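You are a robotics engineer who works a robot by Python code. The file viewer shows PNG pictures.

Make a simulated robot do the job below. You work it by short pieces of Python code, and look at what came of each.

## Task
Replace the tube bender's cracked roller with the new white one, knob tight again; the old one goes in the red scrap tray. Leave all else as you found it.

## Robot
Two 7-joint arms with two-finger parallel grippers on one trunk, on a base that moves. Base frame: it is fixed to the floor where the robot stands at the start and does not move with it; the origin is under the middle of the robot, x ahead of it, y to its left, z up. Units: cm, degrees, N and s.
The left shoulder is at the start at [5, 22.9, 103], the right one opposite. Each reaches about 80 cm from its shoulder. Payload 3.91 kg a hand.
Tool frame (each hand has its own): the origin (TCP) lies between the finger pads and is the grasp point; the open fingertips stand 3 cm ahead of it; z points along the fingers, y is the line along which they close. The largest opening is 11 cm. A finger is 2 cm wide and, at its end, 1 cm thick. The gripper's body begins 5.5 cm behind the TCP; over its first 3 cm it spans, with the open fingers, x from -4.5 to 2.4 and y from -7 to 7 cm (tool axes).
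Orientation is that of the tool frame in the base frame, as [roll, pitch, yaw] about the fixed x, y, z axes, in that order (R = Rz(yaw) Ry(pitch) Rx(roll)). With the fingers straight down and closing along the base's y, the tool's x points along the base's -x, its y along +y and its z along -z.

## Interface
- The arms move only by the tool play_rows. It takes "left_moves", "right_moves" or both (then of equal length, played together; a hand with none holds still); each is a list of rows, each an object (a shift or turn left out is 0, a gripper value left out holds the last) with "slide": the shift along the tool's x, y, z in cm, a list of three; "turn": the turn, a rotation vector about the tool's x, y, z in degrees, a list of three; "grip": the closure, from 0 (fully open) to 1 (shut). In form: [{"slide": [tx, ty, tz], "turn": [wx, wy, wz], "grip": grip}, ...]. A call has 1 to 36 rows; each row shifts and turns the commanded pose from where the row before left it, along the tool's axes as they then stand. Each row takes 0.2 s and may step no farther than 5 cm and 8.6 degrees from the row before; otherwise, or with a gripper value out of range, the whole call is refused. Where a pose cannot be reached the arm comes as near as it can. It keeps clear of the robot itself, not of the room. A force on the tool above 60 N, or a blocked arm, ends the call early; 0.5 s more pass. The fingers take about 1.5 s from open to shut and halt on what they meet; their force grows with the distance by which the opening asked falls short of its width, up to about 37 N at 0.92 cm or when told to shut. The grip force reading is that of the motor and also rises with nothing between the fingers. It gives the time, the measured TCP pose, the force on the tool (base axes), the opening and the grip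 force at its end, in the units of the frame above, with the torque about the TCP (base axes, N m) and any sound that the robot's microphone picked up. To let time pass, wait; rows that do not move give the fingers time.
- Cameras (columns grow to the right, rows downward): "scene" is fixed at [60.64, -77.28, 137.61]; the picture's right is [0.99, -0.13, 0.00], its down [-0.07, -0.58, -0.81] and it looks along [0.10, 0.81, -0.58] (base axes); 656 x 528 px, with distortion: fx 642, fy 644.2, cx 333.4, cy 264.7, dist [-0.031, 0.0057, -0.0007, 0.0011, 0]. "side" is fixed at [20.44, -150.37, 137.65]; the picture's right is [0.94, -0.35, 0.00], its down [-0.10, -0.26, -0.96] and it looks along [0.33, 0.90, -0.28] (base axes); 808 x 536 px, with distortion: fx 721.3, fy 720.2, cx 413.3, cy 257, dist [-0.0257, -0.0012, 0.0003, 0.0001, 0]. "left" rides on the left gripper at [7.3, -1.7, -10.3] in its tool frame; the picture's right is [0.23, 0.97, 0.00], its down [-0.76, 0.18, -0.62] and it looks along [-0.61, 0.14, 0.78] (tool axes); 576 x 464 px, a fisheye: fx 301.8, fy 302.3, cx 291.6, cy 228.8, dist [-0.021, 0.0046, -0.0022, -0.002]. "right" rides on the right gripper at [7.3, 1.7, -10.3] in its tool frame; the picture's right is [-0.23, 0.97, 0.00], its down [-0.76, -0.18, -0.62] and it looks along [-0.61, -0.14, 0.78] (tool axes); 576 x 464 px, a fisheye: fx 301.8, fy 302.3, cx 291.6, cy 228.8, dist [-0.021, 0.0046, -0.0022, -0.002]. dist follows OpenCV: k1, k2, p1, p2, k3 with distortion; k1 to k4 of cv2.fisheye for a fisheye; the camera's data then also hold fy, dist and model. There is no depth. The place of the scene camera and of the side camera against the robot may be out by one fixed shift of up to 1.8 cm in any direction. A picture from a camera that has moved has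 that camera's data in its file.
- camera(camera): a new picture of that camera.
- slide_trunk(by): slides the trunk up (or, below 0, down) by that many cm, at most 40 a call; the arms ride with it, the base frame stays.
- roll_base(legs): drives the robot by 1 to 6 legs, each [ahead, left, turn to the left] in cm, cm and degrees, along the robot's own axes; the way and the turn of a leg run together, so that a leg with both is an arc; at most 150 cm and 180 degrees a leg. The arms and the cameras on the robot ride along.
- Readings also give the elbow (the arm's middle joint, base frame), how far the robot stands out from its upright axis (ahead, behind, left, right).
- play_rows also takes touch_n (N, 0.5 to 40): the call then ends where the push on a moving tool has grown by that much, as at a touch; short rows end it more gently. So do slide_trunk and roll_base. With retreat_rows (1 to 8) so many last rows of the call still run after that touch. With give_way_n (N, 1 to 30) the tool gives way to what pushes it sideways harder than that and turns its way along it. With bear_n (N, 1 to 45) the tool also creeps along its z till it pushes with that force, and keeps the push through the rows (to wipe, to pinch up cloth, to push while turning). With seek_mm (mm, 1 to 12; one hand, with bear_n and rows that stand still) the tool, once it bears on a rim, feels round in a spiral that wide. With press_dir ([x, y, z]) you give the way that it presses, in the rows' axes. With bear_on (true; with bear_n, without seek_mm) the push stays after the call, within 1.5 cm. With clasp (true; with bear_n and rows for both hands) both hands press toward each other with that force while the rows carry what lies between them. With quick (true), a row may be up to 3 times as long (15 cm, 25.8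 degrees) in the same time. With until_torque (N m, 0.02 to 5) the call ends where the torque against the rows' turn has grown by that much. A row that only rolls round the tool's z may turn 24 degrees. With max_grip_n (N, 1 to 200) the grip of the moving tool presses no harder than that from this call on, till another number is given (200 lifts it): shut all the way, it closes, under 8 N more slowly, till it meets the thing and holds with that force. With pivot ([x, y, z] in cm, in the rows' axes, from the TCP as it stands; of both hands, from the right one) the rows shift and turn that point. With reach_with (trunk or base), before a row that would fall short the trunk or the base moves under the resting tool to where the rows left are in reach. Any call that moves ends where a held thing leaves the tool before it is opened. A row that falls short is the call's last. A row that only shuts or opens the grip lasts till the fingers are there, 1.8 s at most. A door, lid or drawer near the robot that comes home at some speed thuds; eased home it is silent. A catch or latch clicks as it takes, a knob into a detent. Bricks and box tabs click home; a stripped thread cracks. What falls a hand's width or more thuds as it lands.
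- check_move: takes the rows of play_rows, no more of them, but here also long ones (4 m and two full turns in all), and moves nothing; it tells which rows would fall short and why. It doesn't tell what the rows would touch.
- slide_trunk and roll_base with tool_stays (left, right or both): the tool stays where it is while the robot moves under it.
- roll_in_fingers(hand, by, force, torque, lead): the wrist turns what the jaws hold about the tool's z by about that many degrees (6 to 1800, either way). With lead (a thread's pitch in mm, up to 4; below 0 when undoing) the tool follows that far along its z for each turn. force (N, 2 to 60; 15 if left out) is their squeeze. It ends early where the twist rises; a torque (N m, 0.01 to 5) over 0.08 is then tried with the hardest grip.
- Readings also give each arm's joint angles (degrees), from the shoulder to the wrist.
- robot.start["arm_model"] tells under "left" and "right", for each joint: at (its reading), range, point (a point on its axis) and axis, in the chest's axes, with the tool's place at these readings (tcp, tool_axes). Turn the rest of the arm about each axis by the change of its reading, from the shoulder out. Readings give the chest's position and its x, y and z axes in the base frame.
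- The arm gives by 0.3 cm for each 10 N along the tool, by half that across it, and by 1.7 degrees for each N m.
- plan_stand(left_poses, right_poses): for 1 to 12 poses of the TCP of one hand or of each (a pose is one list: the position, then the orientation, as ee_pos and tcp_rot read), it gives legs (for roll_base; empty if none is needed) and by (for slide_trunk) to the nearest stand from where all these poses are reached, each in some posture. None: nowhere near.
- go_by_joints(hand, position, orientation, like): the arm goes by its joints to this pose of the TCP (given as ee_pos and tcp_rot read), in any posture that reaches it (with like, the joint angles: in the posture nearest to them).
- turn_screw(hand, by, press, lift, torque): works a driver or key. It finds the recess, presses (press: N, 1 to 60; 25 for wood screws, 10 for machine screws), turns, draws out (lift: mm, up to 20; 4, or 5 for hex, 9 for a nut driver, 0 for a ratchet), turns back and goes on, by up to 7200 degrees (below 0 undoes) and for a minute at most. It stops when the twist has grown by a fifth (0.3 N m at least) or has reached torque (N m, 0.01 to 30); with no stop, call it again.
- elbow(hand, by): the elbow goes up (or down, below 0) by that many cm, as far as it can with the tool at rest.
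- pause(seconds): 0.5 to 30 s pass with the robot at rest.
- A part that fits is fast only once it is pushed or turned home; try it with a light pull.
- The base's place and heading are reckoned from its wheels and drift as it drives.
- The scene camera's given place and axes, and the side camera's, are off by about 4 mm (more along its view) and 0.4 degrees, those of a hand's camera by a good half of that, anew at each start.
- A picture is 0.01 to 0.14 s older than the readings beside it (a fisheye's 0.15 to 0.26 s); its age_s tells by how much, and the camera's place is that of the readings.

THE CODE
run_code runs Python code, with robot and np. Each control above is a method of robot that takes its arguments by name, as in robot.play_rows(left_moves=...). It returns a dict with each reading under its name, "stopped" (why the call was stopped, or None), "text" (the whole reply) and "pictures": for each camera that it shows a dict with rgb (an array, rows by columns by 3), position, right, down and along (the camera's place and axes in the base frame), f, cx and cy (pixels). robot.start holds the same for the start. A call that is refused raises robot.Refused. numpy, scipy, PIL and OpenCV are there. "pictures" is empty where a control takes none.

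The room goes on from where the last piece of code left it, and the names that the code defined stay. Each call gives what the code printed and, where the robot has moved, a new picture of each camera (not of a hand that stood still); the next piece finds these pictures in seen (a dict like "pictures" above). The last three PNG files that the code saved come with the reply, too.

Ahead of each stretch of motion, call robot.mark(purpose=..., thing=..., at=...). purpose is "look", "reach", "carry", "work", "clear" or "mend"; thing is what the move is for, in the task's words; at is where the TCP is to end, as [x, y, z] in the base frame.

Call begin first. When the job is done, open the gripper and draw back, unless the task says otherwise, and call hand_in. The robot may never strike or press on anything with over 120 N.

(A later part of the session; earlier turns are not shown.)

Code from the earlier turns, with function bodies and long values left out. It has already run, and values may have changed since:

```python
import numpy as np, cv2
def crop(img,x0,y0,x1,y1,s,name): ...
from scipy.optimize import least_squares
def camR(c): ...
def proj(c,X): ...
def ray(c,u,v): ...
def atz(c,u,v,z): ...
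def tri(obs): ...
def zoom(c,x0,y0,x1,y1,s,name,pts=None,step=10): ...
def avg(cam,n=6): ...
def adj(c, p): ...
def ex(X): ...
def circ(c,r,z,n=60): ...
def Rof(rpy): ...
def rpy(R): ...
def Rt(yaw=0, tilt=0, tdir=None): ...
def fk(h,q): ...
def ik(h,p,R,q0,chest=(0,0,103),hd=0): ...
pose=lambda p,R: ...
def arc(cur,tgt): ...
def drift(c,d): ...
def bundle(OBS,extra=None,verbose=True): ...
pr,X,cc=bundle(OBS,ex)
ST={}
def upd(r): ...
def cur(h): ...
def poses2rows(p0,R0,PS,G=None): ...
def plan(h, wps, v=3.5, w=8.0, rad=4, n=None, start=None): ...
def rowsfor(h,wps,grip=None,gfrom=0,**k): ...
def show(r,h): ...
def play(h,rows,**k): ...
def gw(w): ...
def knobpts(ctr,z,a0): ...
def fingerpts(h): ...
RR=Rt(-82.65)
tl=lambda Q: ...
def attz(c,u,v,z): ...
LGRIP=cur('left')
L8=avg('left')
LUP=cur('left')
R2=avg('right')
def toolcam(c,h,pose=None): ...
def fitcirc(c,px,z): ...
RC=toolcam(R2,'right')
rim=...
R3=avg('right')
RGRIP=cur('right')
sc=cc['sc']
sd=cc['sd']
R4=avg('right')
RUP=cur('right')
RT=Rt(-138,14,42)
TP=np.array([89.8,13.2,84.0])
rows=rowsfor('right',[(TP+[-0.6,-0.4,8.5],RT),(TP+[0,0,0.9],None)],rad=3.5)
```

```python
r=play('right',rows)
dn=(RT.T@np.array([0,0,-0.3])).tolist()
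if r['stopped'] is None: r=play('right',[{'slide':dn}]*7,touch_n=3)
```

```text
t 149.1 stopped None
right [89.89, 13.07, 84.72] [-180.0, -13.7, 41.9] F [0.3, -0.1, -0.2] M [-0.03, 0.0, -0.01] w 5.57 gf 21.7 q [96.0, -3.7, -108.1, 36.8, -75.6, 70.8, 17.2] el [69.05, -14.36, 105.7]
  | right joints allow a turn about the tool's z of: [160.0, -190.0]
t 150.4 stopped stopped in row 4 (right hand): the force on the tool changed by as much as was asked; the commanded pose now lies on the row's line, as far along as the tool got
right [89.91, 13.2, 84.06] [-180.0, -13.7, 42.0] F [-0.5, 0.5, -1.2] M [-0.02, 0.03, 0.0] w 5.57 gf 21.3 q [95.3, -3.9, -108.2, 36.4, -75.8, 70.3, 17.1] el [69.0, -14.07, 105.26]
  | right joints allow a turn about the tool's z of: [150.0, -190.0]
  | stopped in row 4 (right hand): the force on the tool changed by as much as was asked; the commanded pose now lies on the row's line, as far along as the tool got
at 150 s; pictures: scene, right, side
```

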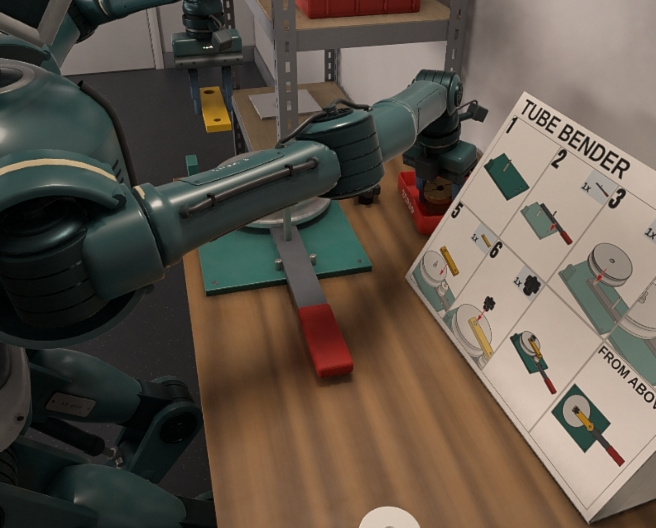

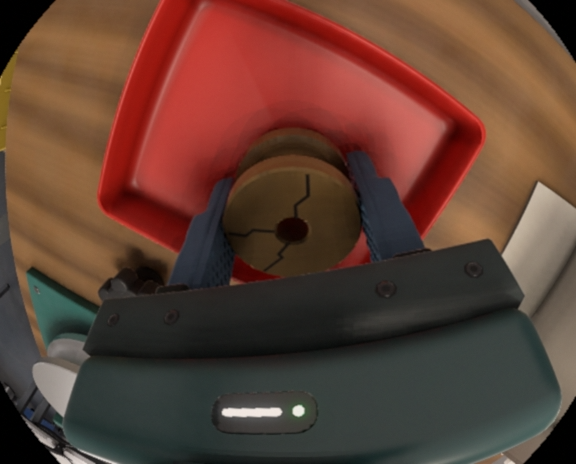

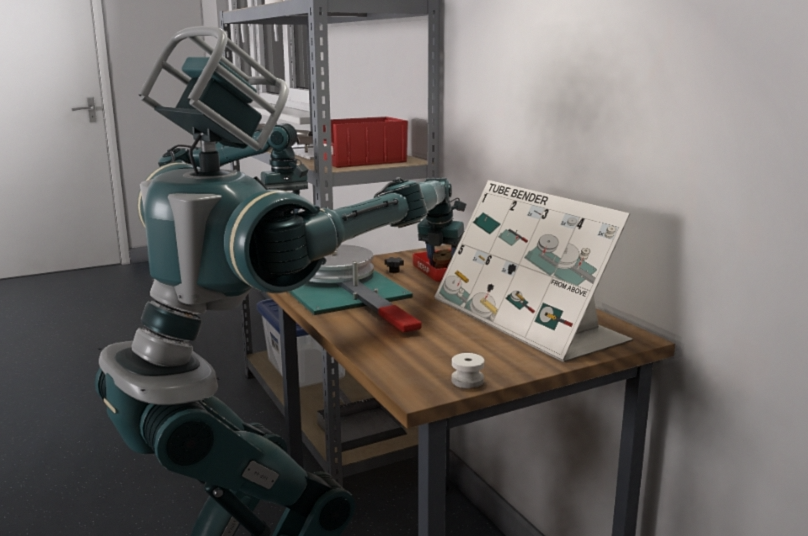

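```python
a=atz(sd,467.6,359,83.85); print(a, fitcirc(sc,[(358.5,526),(362,518),(374,509),(388,505.8),(400,507.7),(412,515),(419.3,526)],83.85))
NR=np.array([69.45,-45.9,83.1])
robot.mark(purpose='clear',thing="the cracked roller, in the scrap tray",at=[87.5,11.2,93])
r=upd(robot.play_rows(right_moves=[{'grip':gw(6.9)}]))
p,R=cur('right')
rows=rowsfor('right',[(p+[-1.2,-1.1,9.5],None),([72,-2,96],Rt(-115)),(NR+[0,0,10],RR),(NR+[0,0,4.6],None)],rad=6,v=4.2,grip=gw(8.4),gfrom=0.3)
print(len(rows),robot.check_move(right_moves=rows)['text'])
robot.mark(purpose='reach',thing="the new white roller",at=NR.tolist())
r=play('right',rows)
R5=avg('right')
zoom(R5,200,70,400,260,6,'a.png')
```

```text
[ 69.08597179 -45.89946497  83.85      ] (array([ 68.913, -46.355,   2.853]), np.float64(0.042))
22 every row is in reach
t 155.8 stopped None
right [69.27, -45.85, 87.68] [179.8, -0.1, 97.4] F [0.5, 0.2, 0.1] M [0.0, -0.01, -0.01] w 8.38 gf 0.1 q [107.8, 111.7, -96.0, 122.2, -89.9, 102.1, -66.9] el [42.85, -59.26, 100.23]
  | right joints allow a turn about the tool's z of: [230.0, -100.0]
at 156 s; pictures: scene, right, side, a.png
```

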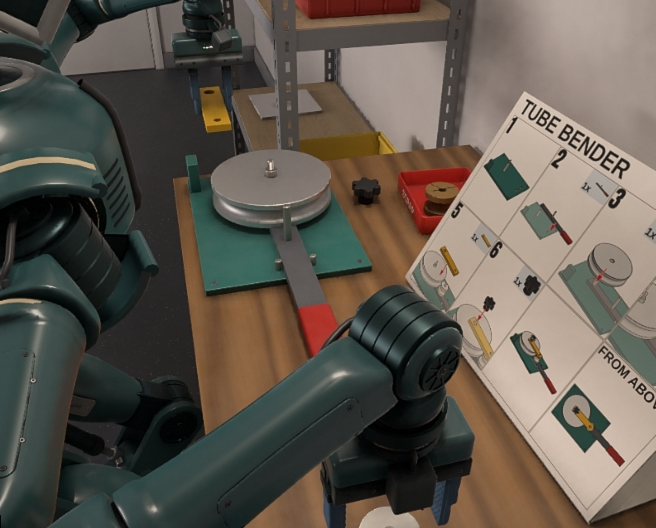

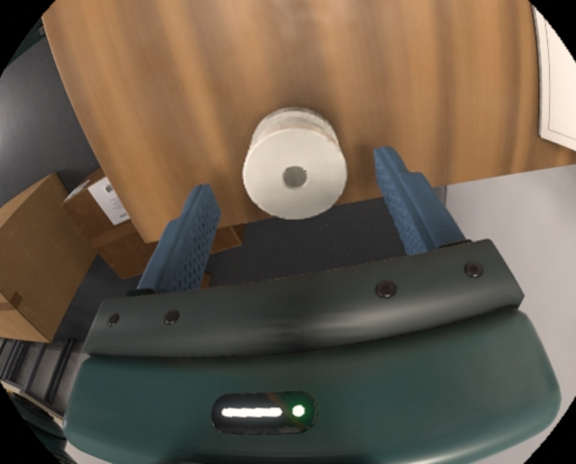

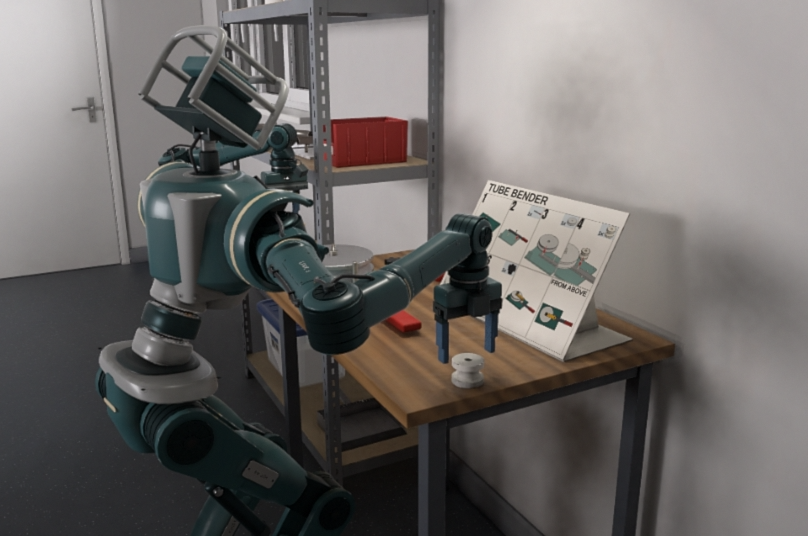

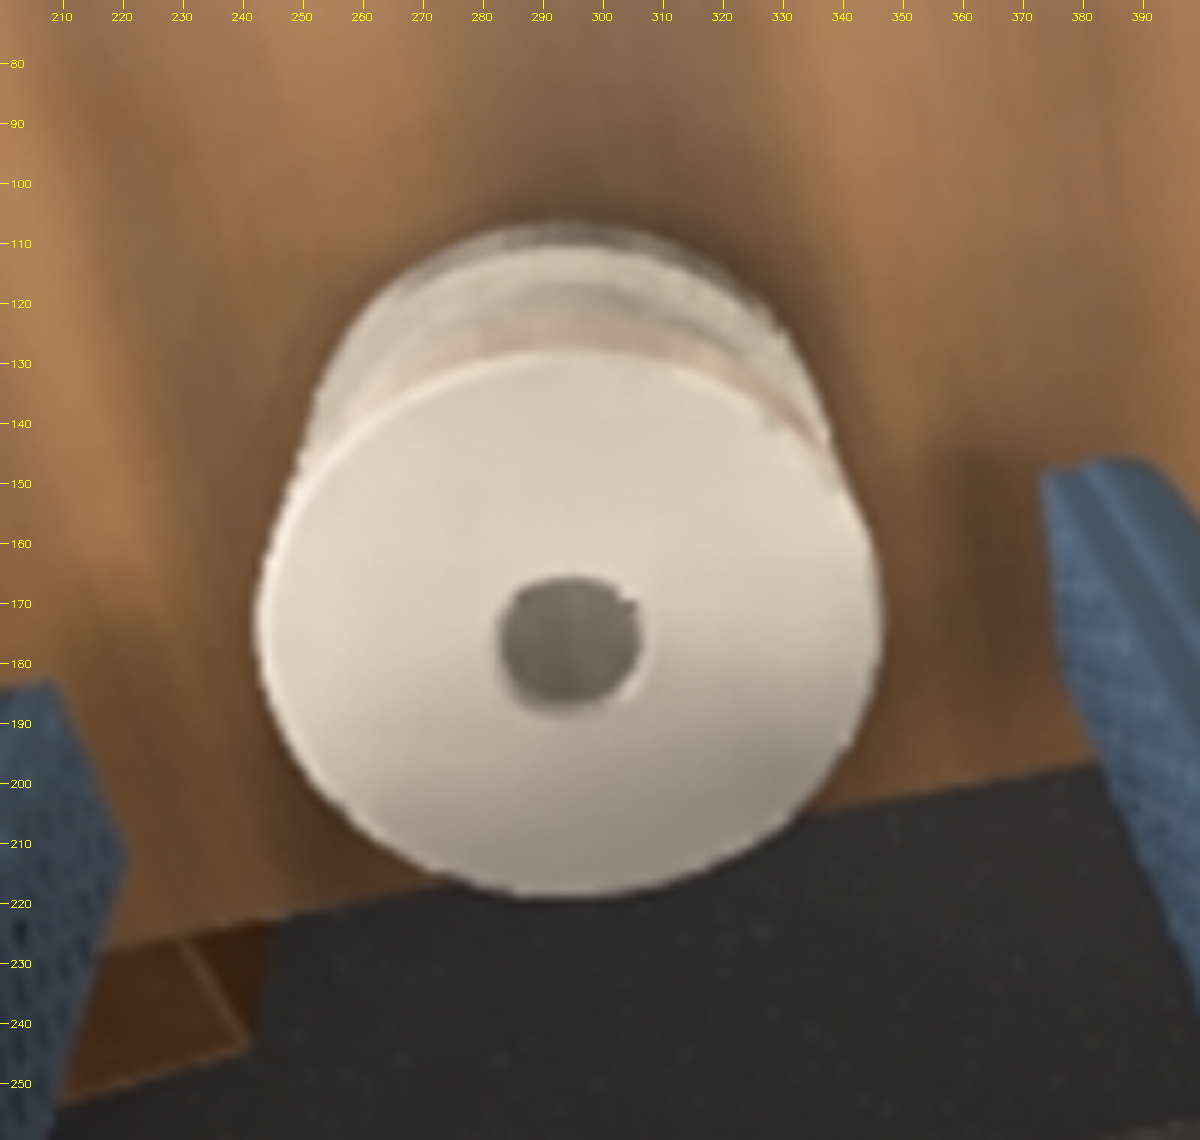

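```python
def fit3(c,px,r):
    def f(v):
        Q=np.array([atz(c,u,w,v[2]) for u,w in px])[:,:2]; return np.hypot(*(Q-v[:2]).T)-r
    s=least_squares(f,[0,0,1.]); return s.x.round(3),np.abs(s.fun).max().round(3)
new=[(242,174),(246,190),(256,204),(274,216),(295,219.2),(318,214.5),(335,203),(344,187),(346.6,173),(296,127.5),(268,135),(322,133.3)]
print('new',fit3(RC,new,2.8))
print('old open',fit3(RC,rim,2.8))
old=[(222,222),(232,249),(250,265),(280,275.5),(326,269.5),(346,255),(357.5,238),(361.3,221),(291,166),(254,175),(336,178)]
print('old held',fit3(RC,old,2.8))
zoom(R4,210,110,380,290,6,'a.png')
```

```text
new (array([-0.08,  0.47,  4.03]), np.float64(0.046))
old open (array([ 0.186,  0.75 , -0.269]), np.float64(0.038))
old held (array([ 0.147,  0.371, -0.671]), np.float64(0.022))
at 156 s; pictures: a.png
```

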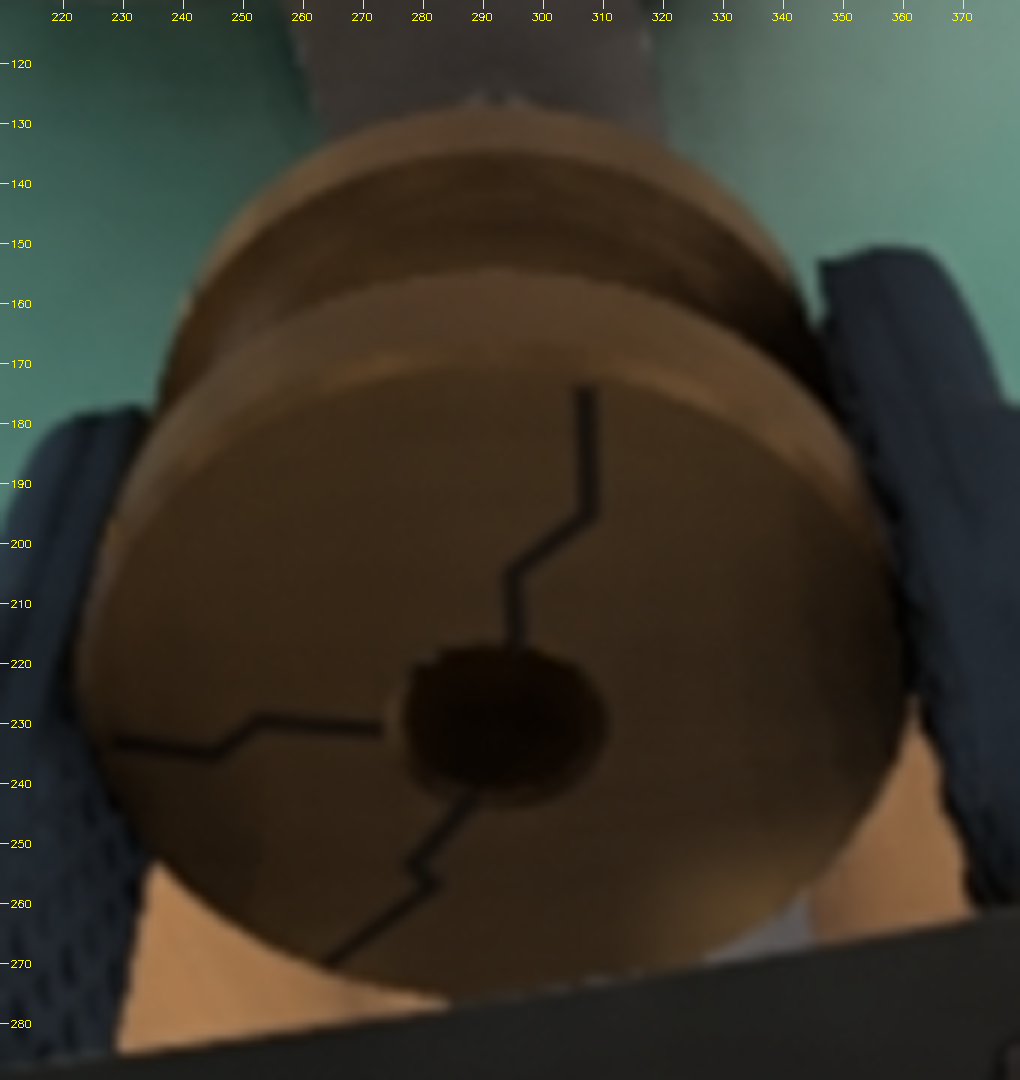

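```python
d=np.array([-0.22,0.1,4.6])
rows=[{'slide':(d*f).tolist()} for f in (0.25,0.4,0.25,0.1)]
rows[2]['grip']=gw(7.6);rows[3]['grip']=gw(6.8)
r=play('right',rows+[{'grip':1.0}],max_grip_n=25)
R6=avg('right')
zoom(R6,210,110,380,290,6,'a.png')
```

```text
t 157.8 stopped None
right [69.49, -46.08, 83.06] [179.9, 0.0, 97.3] F [-0.3, 0.3, -0.2] M [0.0, 0.01, 0.02] w 5.45 gf 21.4 q [103.6, 112.3, -102.1, 122.0, -94.1, 93.1, -67.7] el [42.17, -59.37, 100.67]
  | right joints allow a turn about the tool's z of: [240.0, -100.0]
at 158 s; pictures: scene, right, side, a.png
```

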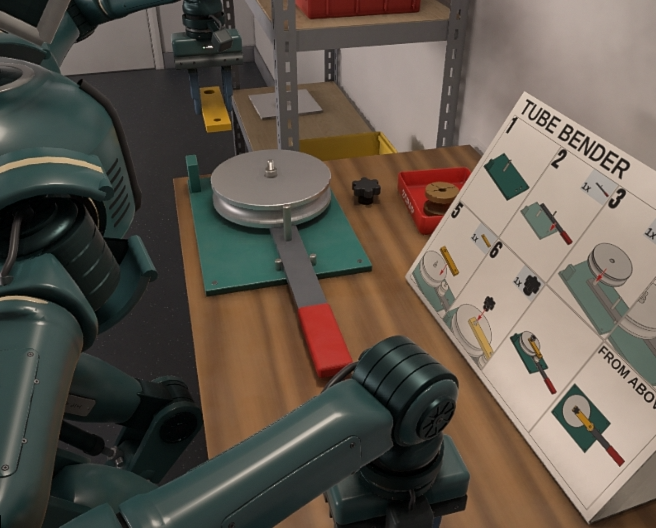

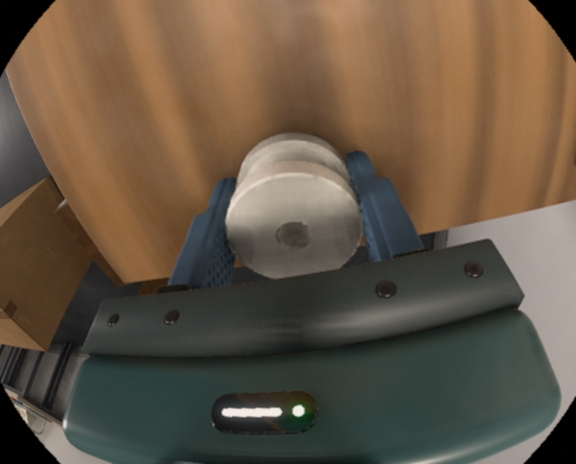

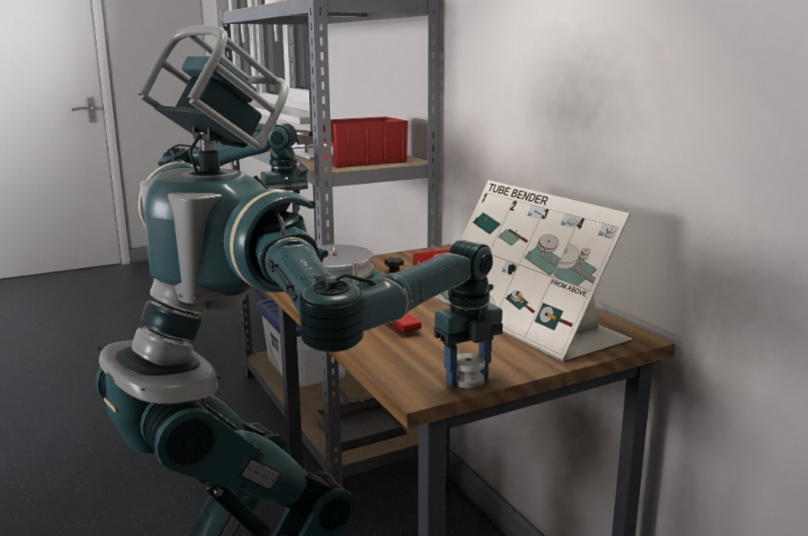

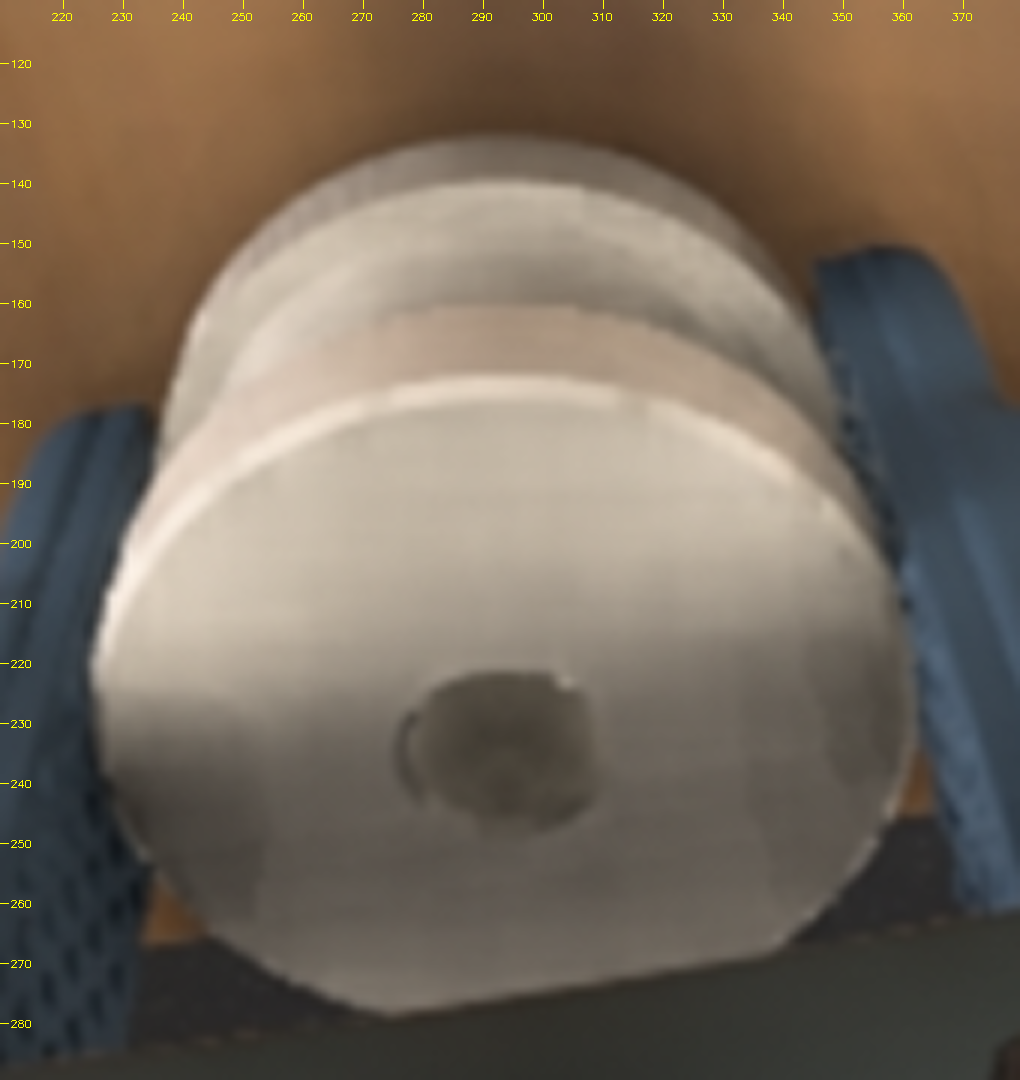

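```python
p,R=cur('right')
PU=(RUP[0]*[1,1,0]+RGRIP[0]*[1,1,0])/2+[0,0,92.6]+RR@np.array([0.25,0,0])
RRI=Rt(-82.5)
rows=rowsfor('right',[(p+[0,0,9],None),(PU+[0.5,-5,2.2],RRI),(PU,None)],rad=6,v=4)
print(PU,len(rows),robot.check_move(right_moves=rows)['text'])
robot.mark(purpose='carry',thing="the new white roller, onto its pin",at=(PU-[0,0,7.1]).tolist())
r=play('right',rows)
R7=avg('right')
A=np.stack([R4['rgb'].mean(2),R7['rgb'].mean(2),R7['rgb'].mean(2)],2).astype(np.uint8)
zoom(A,60,0,560,280,2.6,'a.png',step=20)
```

```text
[63.89301746  5.1979458  92.6       ] 18 every row is in reach
t 161.9 stopped None
right [63.74, 5.19, 92.5] [179.9, 0.1, 97.3] F [0.6, -0.2, -0.7] M [-0.01, 0.02, 0.0] w 5.45 gf 21.3 q [104.6, 14.7, -89.7, 103.2, -75.4, 90.7, 11.0] el [71.53, -24.17, 110.76]
  | right joints allow a turn about the tool's z of: [210.0, -180.0]
at 162 s; pictures: scene, right, side, a.png
```

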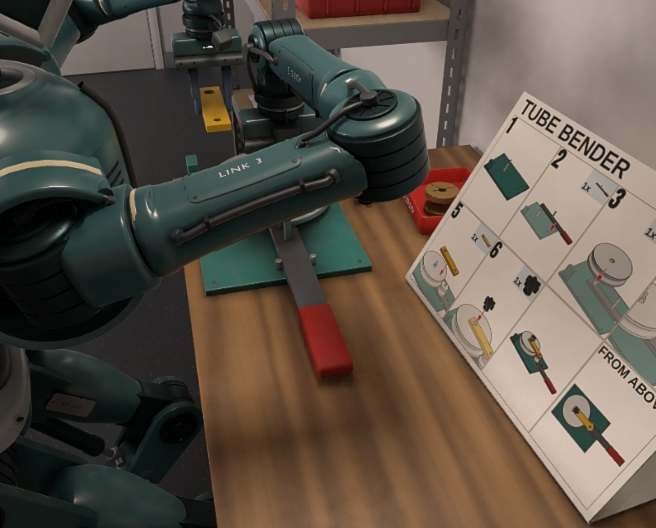

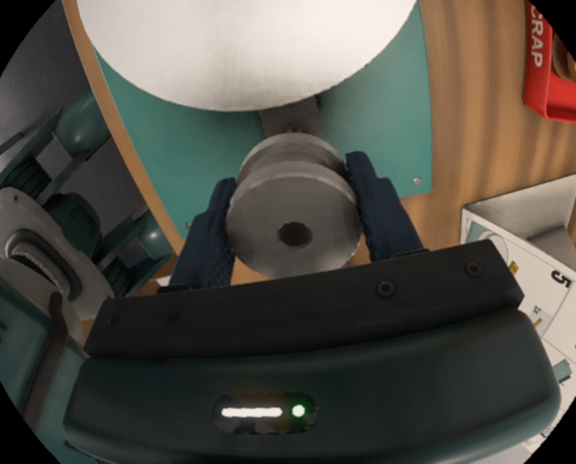

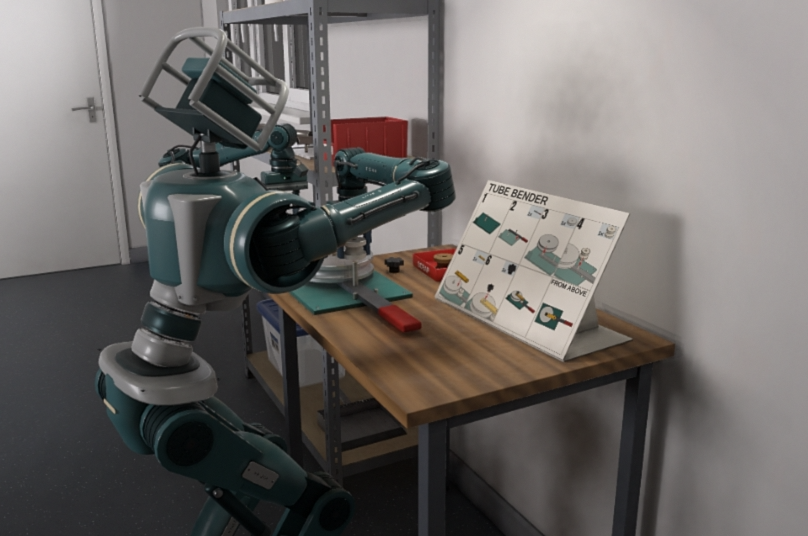

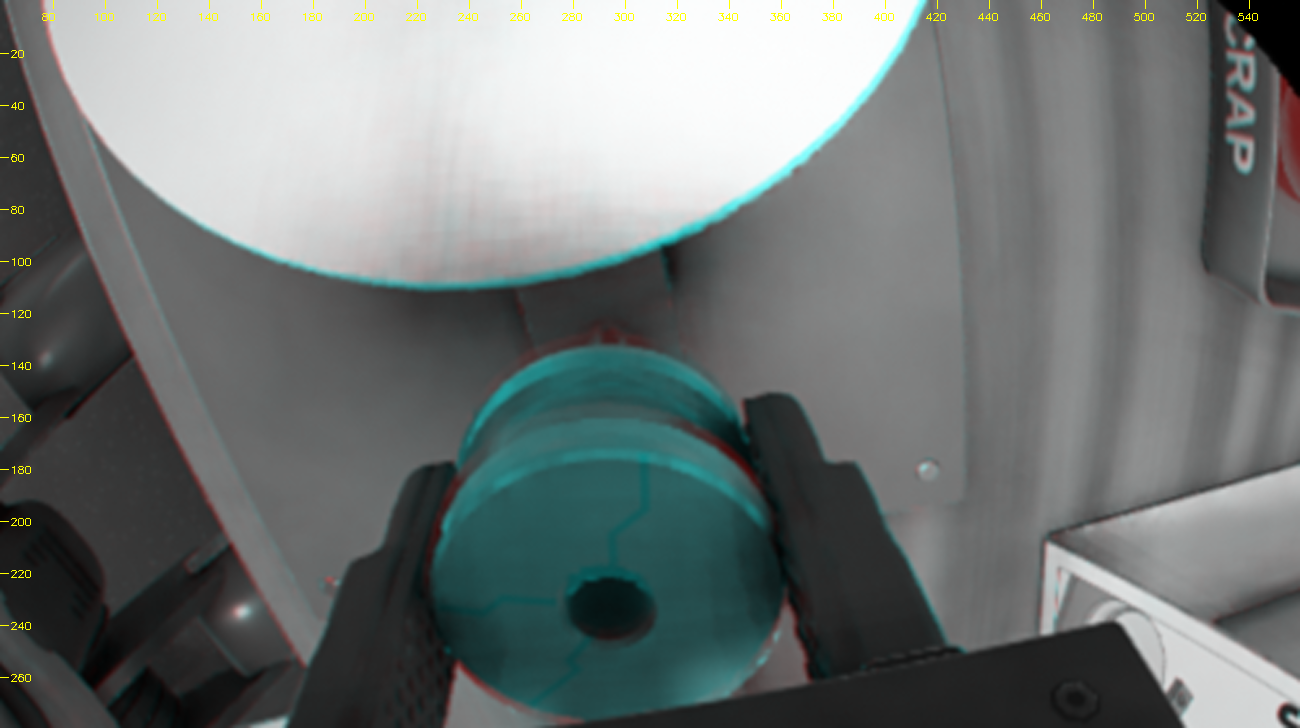

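```python
from scipy.ndimage import map_coordinates, gaussian_filter
def edgefit(c,img,v0,r,a0,a1,sign=-1,n=80,win=6,fixz=False):
    g=gaussian_filter(img.astype(float).mean(2),0.7); v=np.array(v0,float)
    for it in range(4):
        px=[]
        for a in np.radians(np.linspace(a0,a1,n)):
            e=np.array([np.cos(a),np.sin(a),0]); q=proj(c,[v+r*e,v+(r+.1)*e]); nn=(q[1]-q[0]);nn/=np.linalg.norm(nn)
            t=np.arange(-win,win+.01,.25); S_=q[0]+t[:,None]*nn
            if S_[:,1].min()<1 or S_[:,0].min()<1 or S_[:,0].max()>574: continue
            I=map_coordinates(g,[S_[:,1],S_[:,0]],order=3); d=sign*np.gradient(I); k=d.argmax()
            if 0<k<len(t)-1 and d[k]>1.5: px.append(S_[k])
        def f(w):
            z=v0[2] if fixz else w[2]
            Q=np.array([atz(c,a,b,z) for a,b in px])[:,:2]; return np.hypot(*(Q-w[:2]).T)-r
        s=least_squares(f,v,loss='cauchy',f_scale=0.03); v=s.x
    return v.round(3),len(px),float(np.median(np.abs(s.fun)).round(3))
for nme,im,z in (('R2',R2,-.5),('R3',R3,-.7),('R4',R4,6.4),('R7',R7,6.3)):
    print(nme,edgefit(RC,im['rgb'],[13.4,0.5,z],9.85,110,250,win=10))
zoom(R7,250,90,340,170,10,'a.png');zoom(R4,250,90,340,170,10,'b.png')
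```

```text
R2 (array([13.569,  0.762, -0.573]), 70, 0.009)
R3 (array([13.524,  0.429, -0.879]), 70, 0.008)
R4 (array([13.445,  0.387,  6.195]), 71, 0.012)
R7 (array([13.266,  0.455,  6.229]), 72, 0.015)
at 162 s; pictures: a.png, b.png
```

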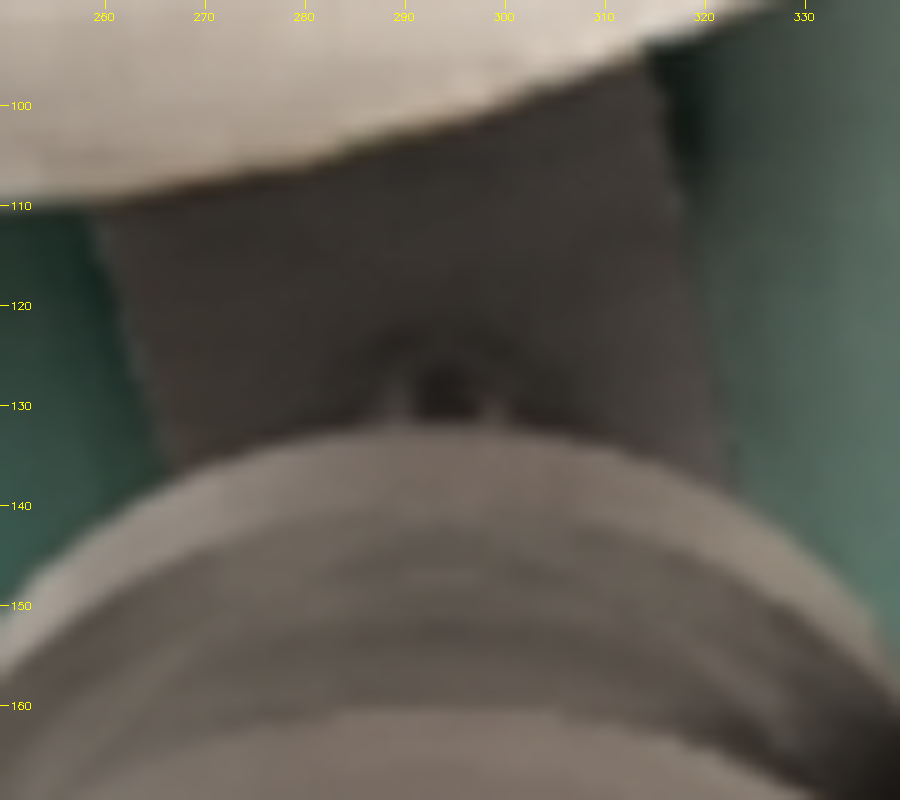

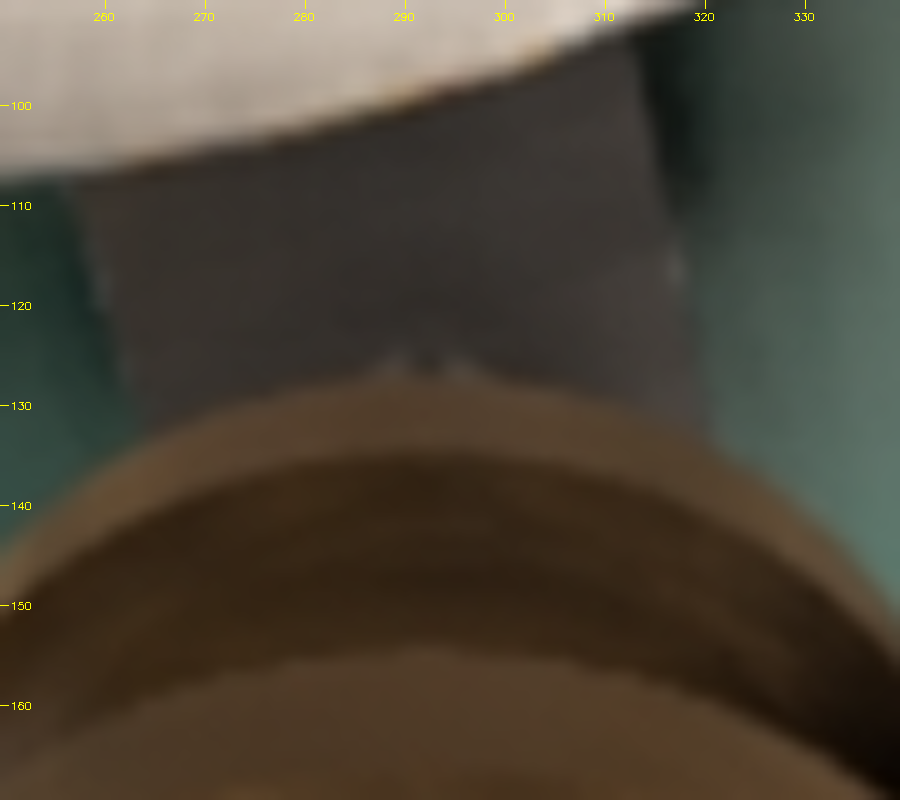

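```python
rows=[{'slide':[0.03,0.04,0.4]}]+[{'slide':[0,0,0.3]}]*4+[{'slide':[0,0,0.5]}]*10+[{'slide':[0,0,0.3]}]*4
r=play('right',rows,touch_n=6)
R8=avg('right',3)
print(edgefit(RC,R8['rgb'],[13.3,0.45,6.23-(92.5-ST['right_ee_pos'][2])],9.85,110,250,win=10))
zoom(R8,180,100,420,290,5,'a.png')
```

```text
t 163.7 stopped stopped in row 7 (right hand): the force on the tool changed by as much as was asked; the commanded pose now lies on the row's line, as far along as the tool got
right [63.93, 5.14, 91.16] [-180.0, 0.1, 97.3] F [0.1, -1.9, -2.0] M [-0.01, 0.04, -0.03] w 5.45 gf 21.8 q [103.3, 14.7, -90.8, 103.6, -77.0, 89.6, 11.0] el [71.47, -24.11, 110.17]
  | right joints allow a turn about the tool's z of: [210.0, -180.0]
  | stopped in row 7 (right hand): the force on the tool changed by as much as was asked; the commanded pose now lies on the row's line, as far along as the tool got
(array([13.28 ,  0.387,  4.72 ]), 72, 0.014)
at 164 s; pictures: scene, right, side, a.png
```

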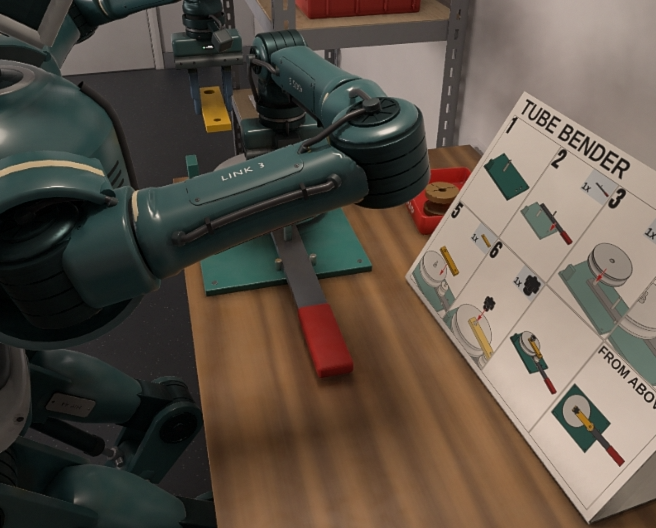

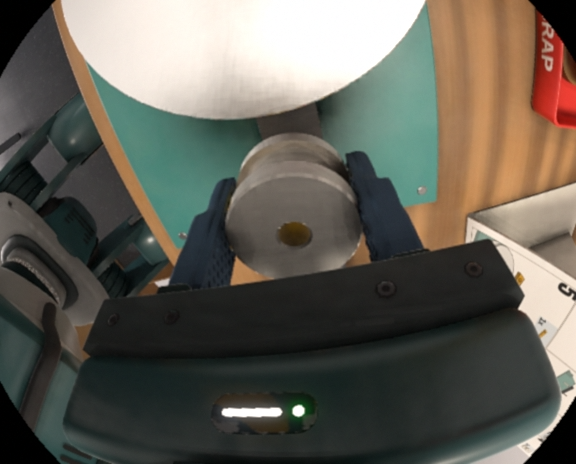

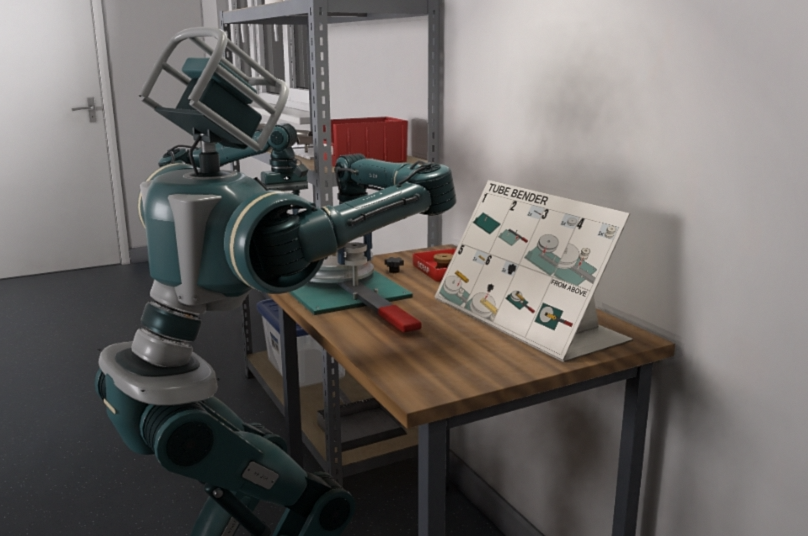

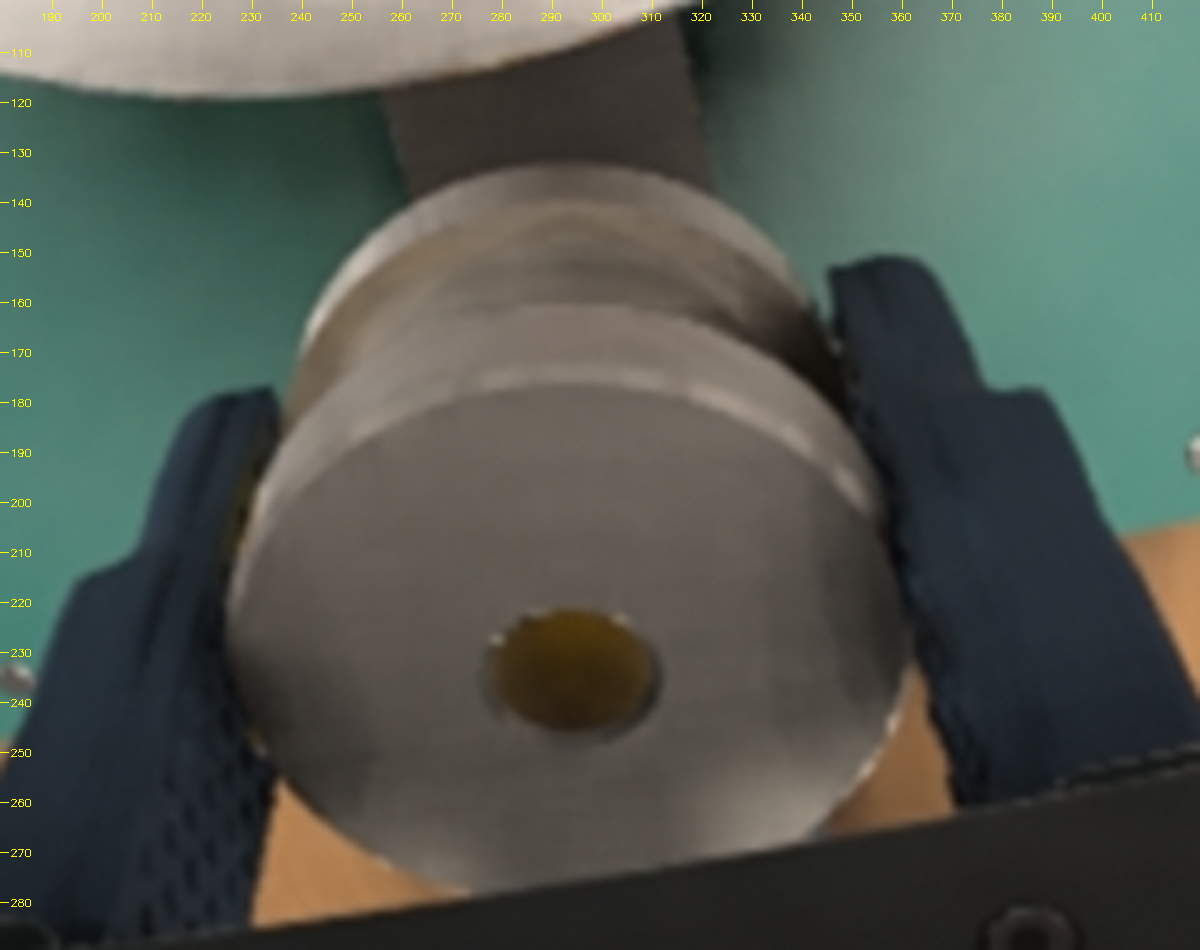

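```python
rows=[{'slide':[-0.06,0,0.2]}]+[{'slide':[0,0,0.3]}]*2+[{'slide':[0,0,0.5]}]*9+[{'slide':[0,0,0.3]}]*4
r=play('right',rows,touch_n=8)
R8=avg('right',3)
print(edgefit(RC,R8['rgb'],[13.3,0.45,6.1-(92.5-ST['right_ee_pos'][2])],9.85,110,250,win=10))
zoom(R8,180,100,420,290,5,'a.png')
```

```text
t 167.4 stopped stopped in row 16 (right hand): the force on the tool changed by as much as was asked; the commanded pose now lies on the row's line, as far along as the tool got
right [63.83, 5.28, 85.4] [179.9, 0.0, 97.3] F [-0.3, -0.5, 0.2] M [0.01, 0.0, 0.02] w 5.47 gf 21.4 q [97.9, 14.6, -95.4, 105.1, -83.5, 84.8, 12.1] el [71.77, -23.39, 106.92]
  | right joints allow a turn about the tool's z of: [160.0, -180.0]
  | stopped in row 16 (right hand): the force on the tool changed by as much as was asked; the commanded pose now lies on the row's line, as far along as the tool got
(array([13.248,  0.362, -0.931]), 72, 0.007)
at 167 s; pictures: scene, right, side, a.png
```

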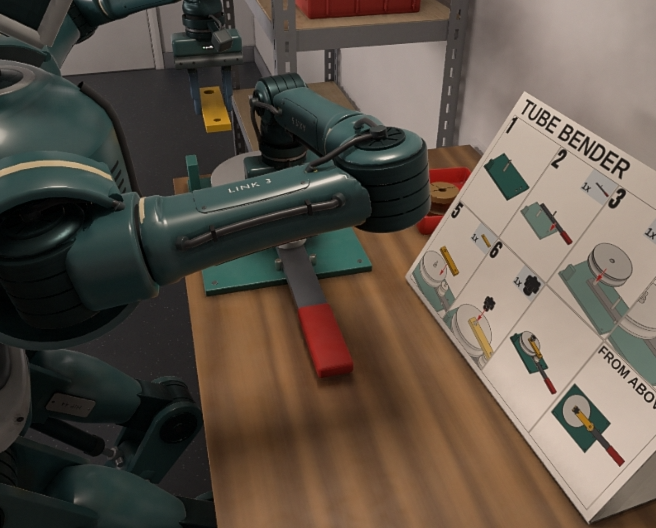

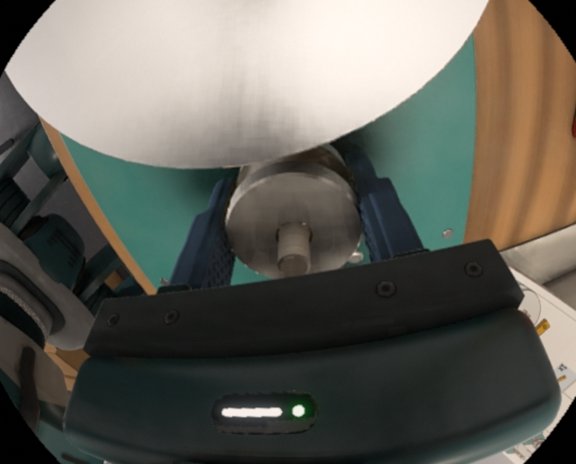

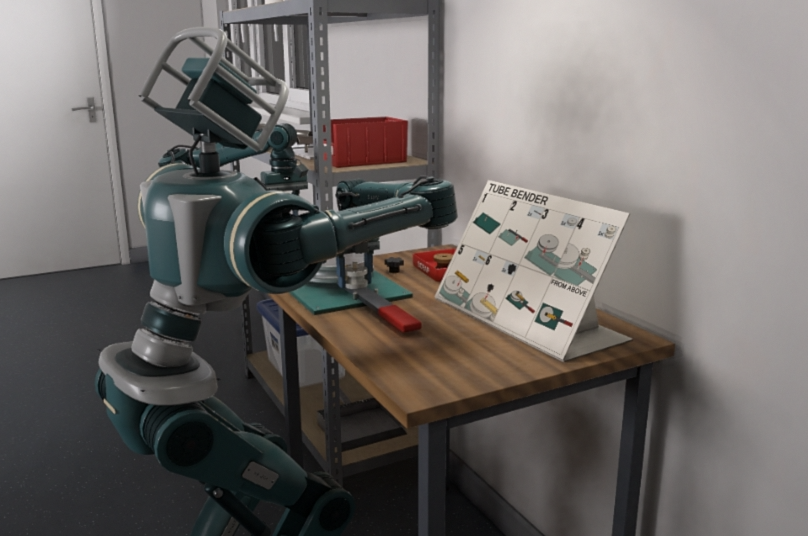

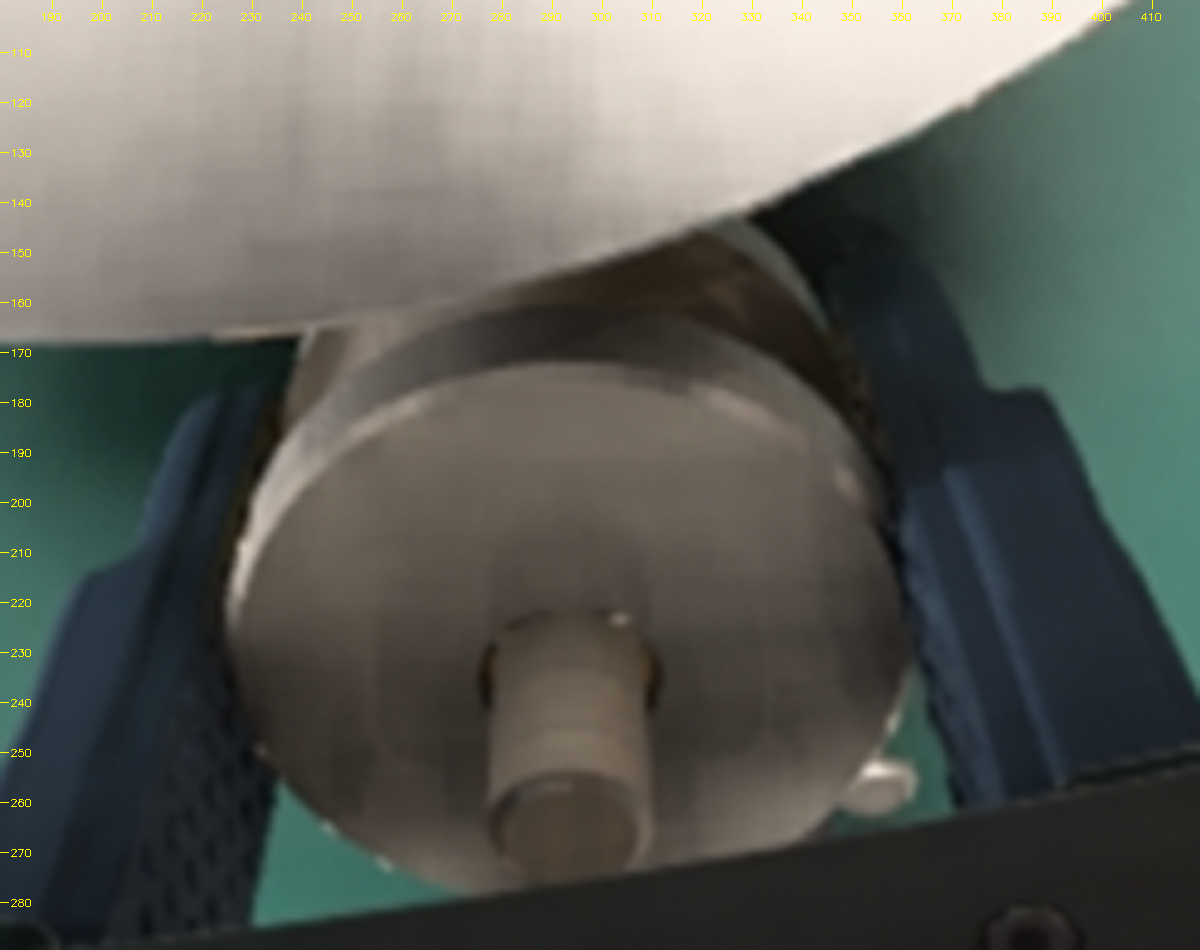

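```python
robot.mark(purpose='clear',thing="the new white roller",at=[69,-32,93])
r=upd(robot.play_rows(right_moves=[{'grip':gw(7.6)}]))
p,R=cur('right')
rrows=rowsfor('right',[(p+[0,0,9],None),([69,-32,93],None)],rad=4,v=4,grip=0.0,gfrom=0.4)
LU=(LUP[0]+LGRIP[0])/2;LU[2]=92.9
lrows=[{}]*5+rowsfor('left',[(LU+[0,0,2.2],LUP[1]),(LU,None)],rad=2,n=10)
n=max(len(lrows),len(rrows)); lrows+=[{}]*(n-len(lrows)); rrows+=[{}]*(n-len(rrows))
print(n,robot.check_move(left_moves=lrows,right_moves=rrows)['text'])
robot.mark(purpose='carry',thing="the yellow link, back onto its pins",at=LGRIP[0].tolist())
r=upd(robot.play_rows(left_moves=lrows,right_moves=rrows));show(r,'both')
L9=avg('left')
A=np.stack([L8['rgb'].mean(2),L9['rgb'].mean(2),L9['rgb'].mean(2)],2).astype(np.uint8)
zoom(A,60,0,520,280,2.8,'a.png',step=20)
zoom(L9,300,15,370,85,12,'b.png');zoom(L8,300,15,370,85,12,'c.png')
```

```text
15 every row is in reach
t 171.6 stopped None
left [62.85, 11.57, 92.85] [179.9, 0.1, -82.8] F [-0.1, -0.6, -6.1] M [-0.02, 0.0, 0.07] w 3.98 gf 37.1 q [100.4, 30.0, -85.2, 110.8, 102.0, -96.2, 159.4] el [47.21, 36.86, 108.14]
right [69.17, -32.17, 93.04] [180.0, 0.2, 97.5] F [-0.4, -0.3, 0.1] M [0.0, 0.0, 0.02] w 10.94 gf 0.1 q [102.2, 89.4, -82.2, 130.4, -76.8, 105.1, -35.1] el [54.09, -56.88, 103.86]
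  | left joints allow a turn about the tool's z of: [330.0, -10.0]
  | right joints allow a turn about the tool's z of: [200.0, -130.0]
at 172 s; pictures: scene, right, left, side, a.png, b.png, c.png
```

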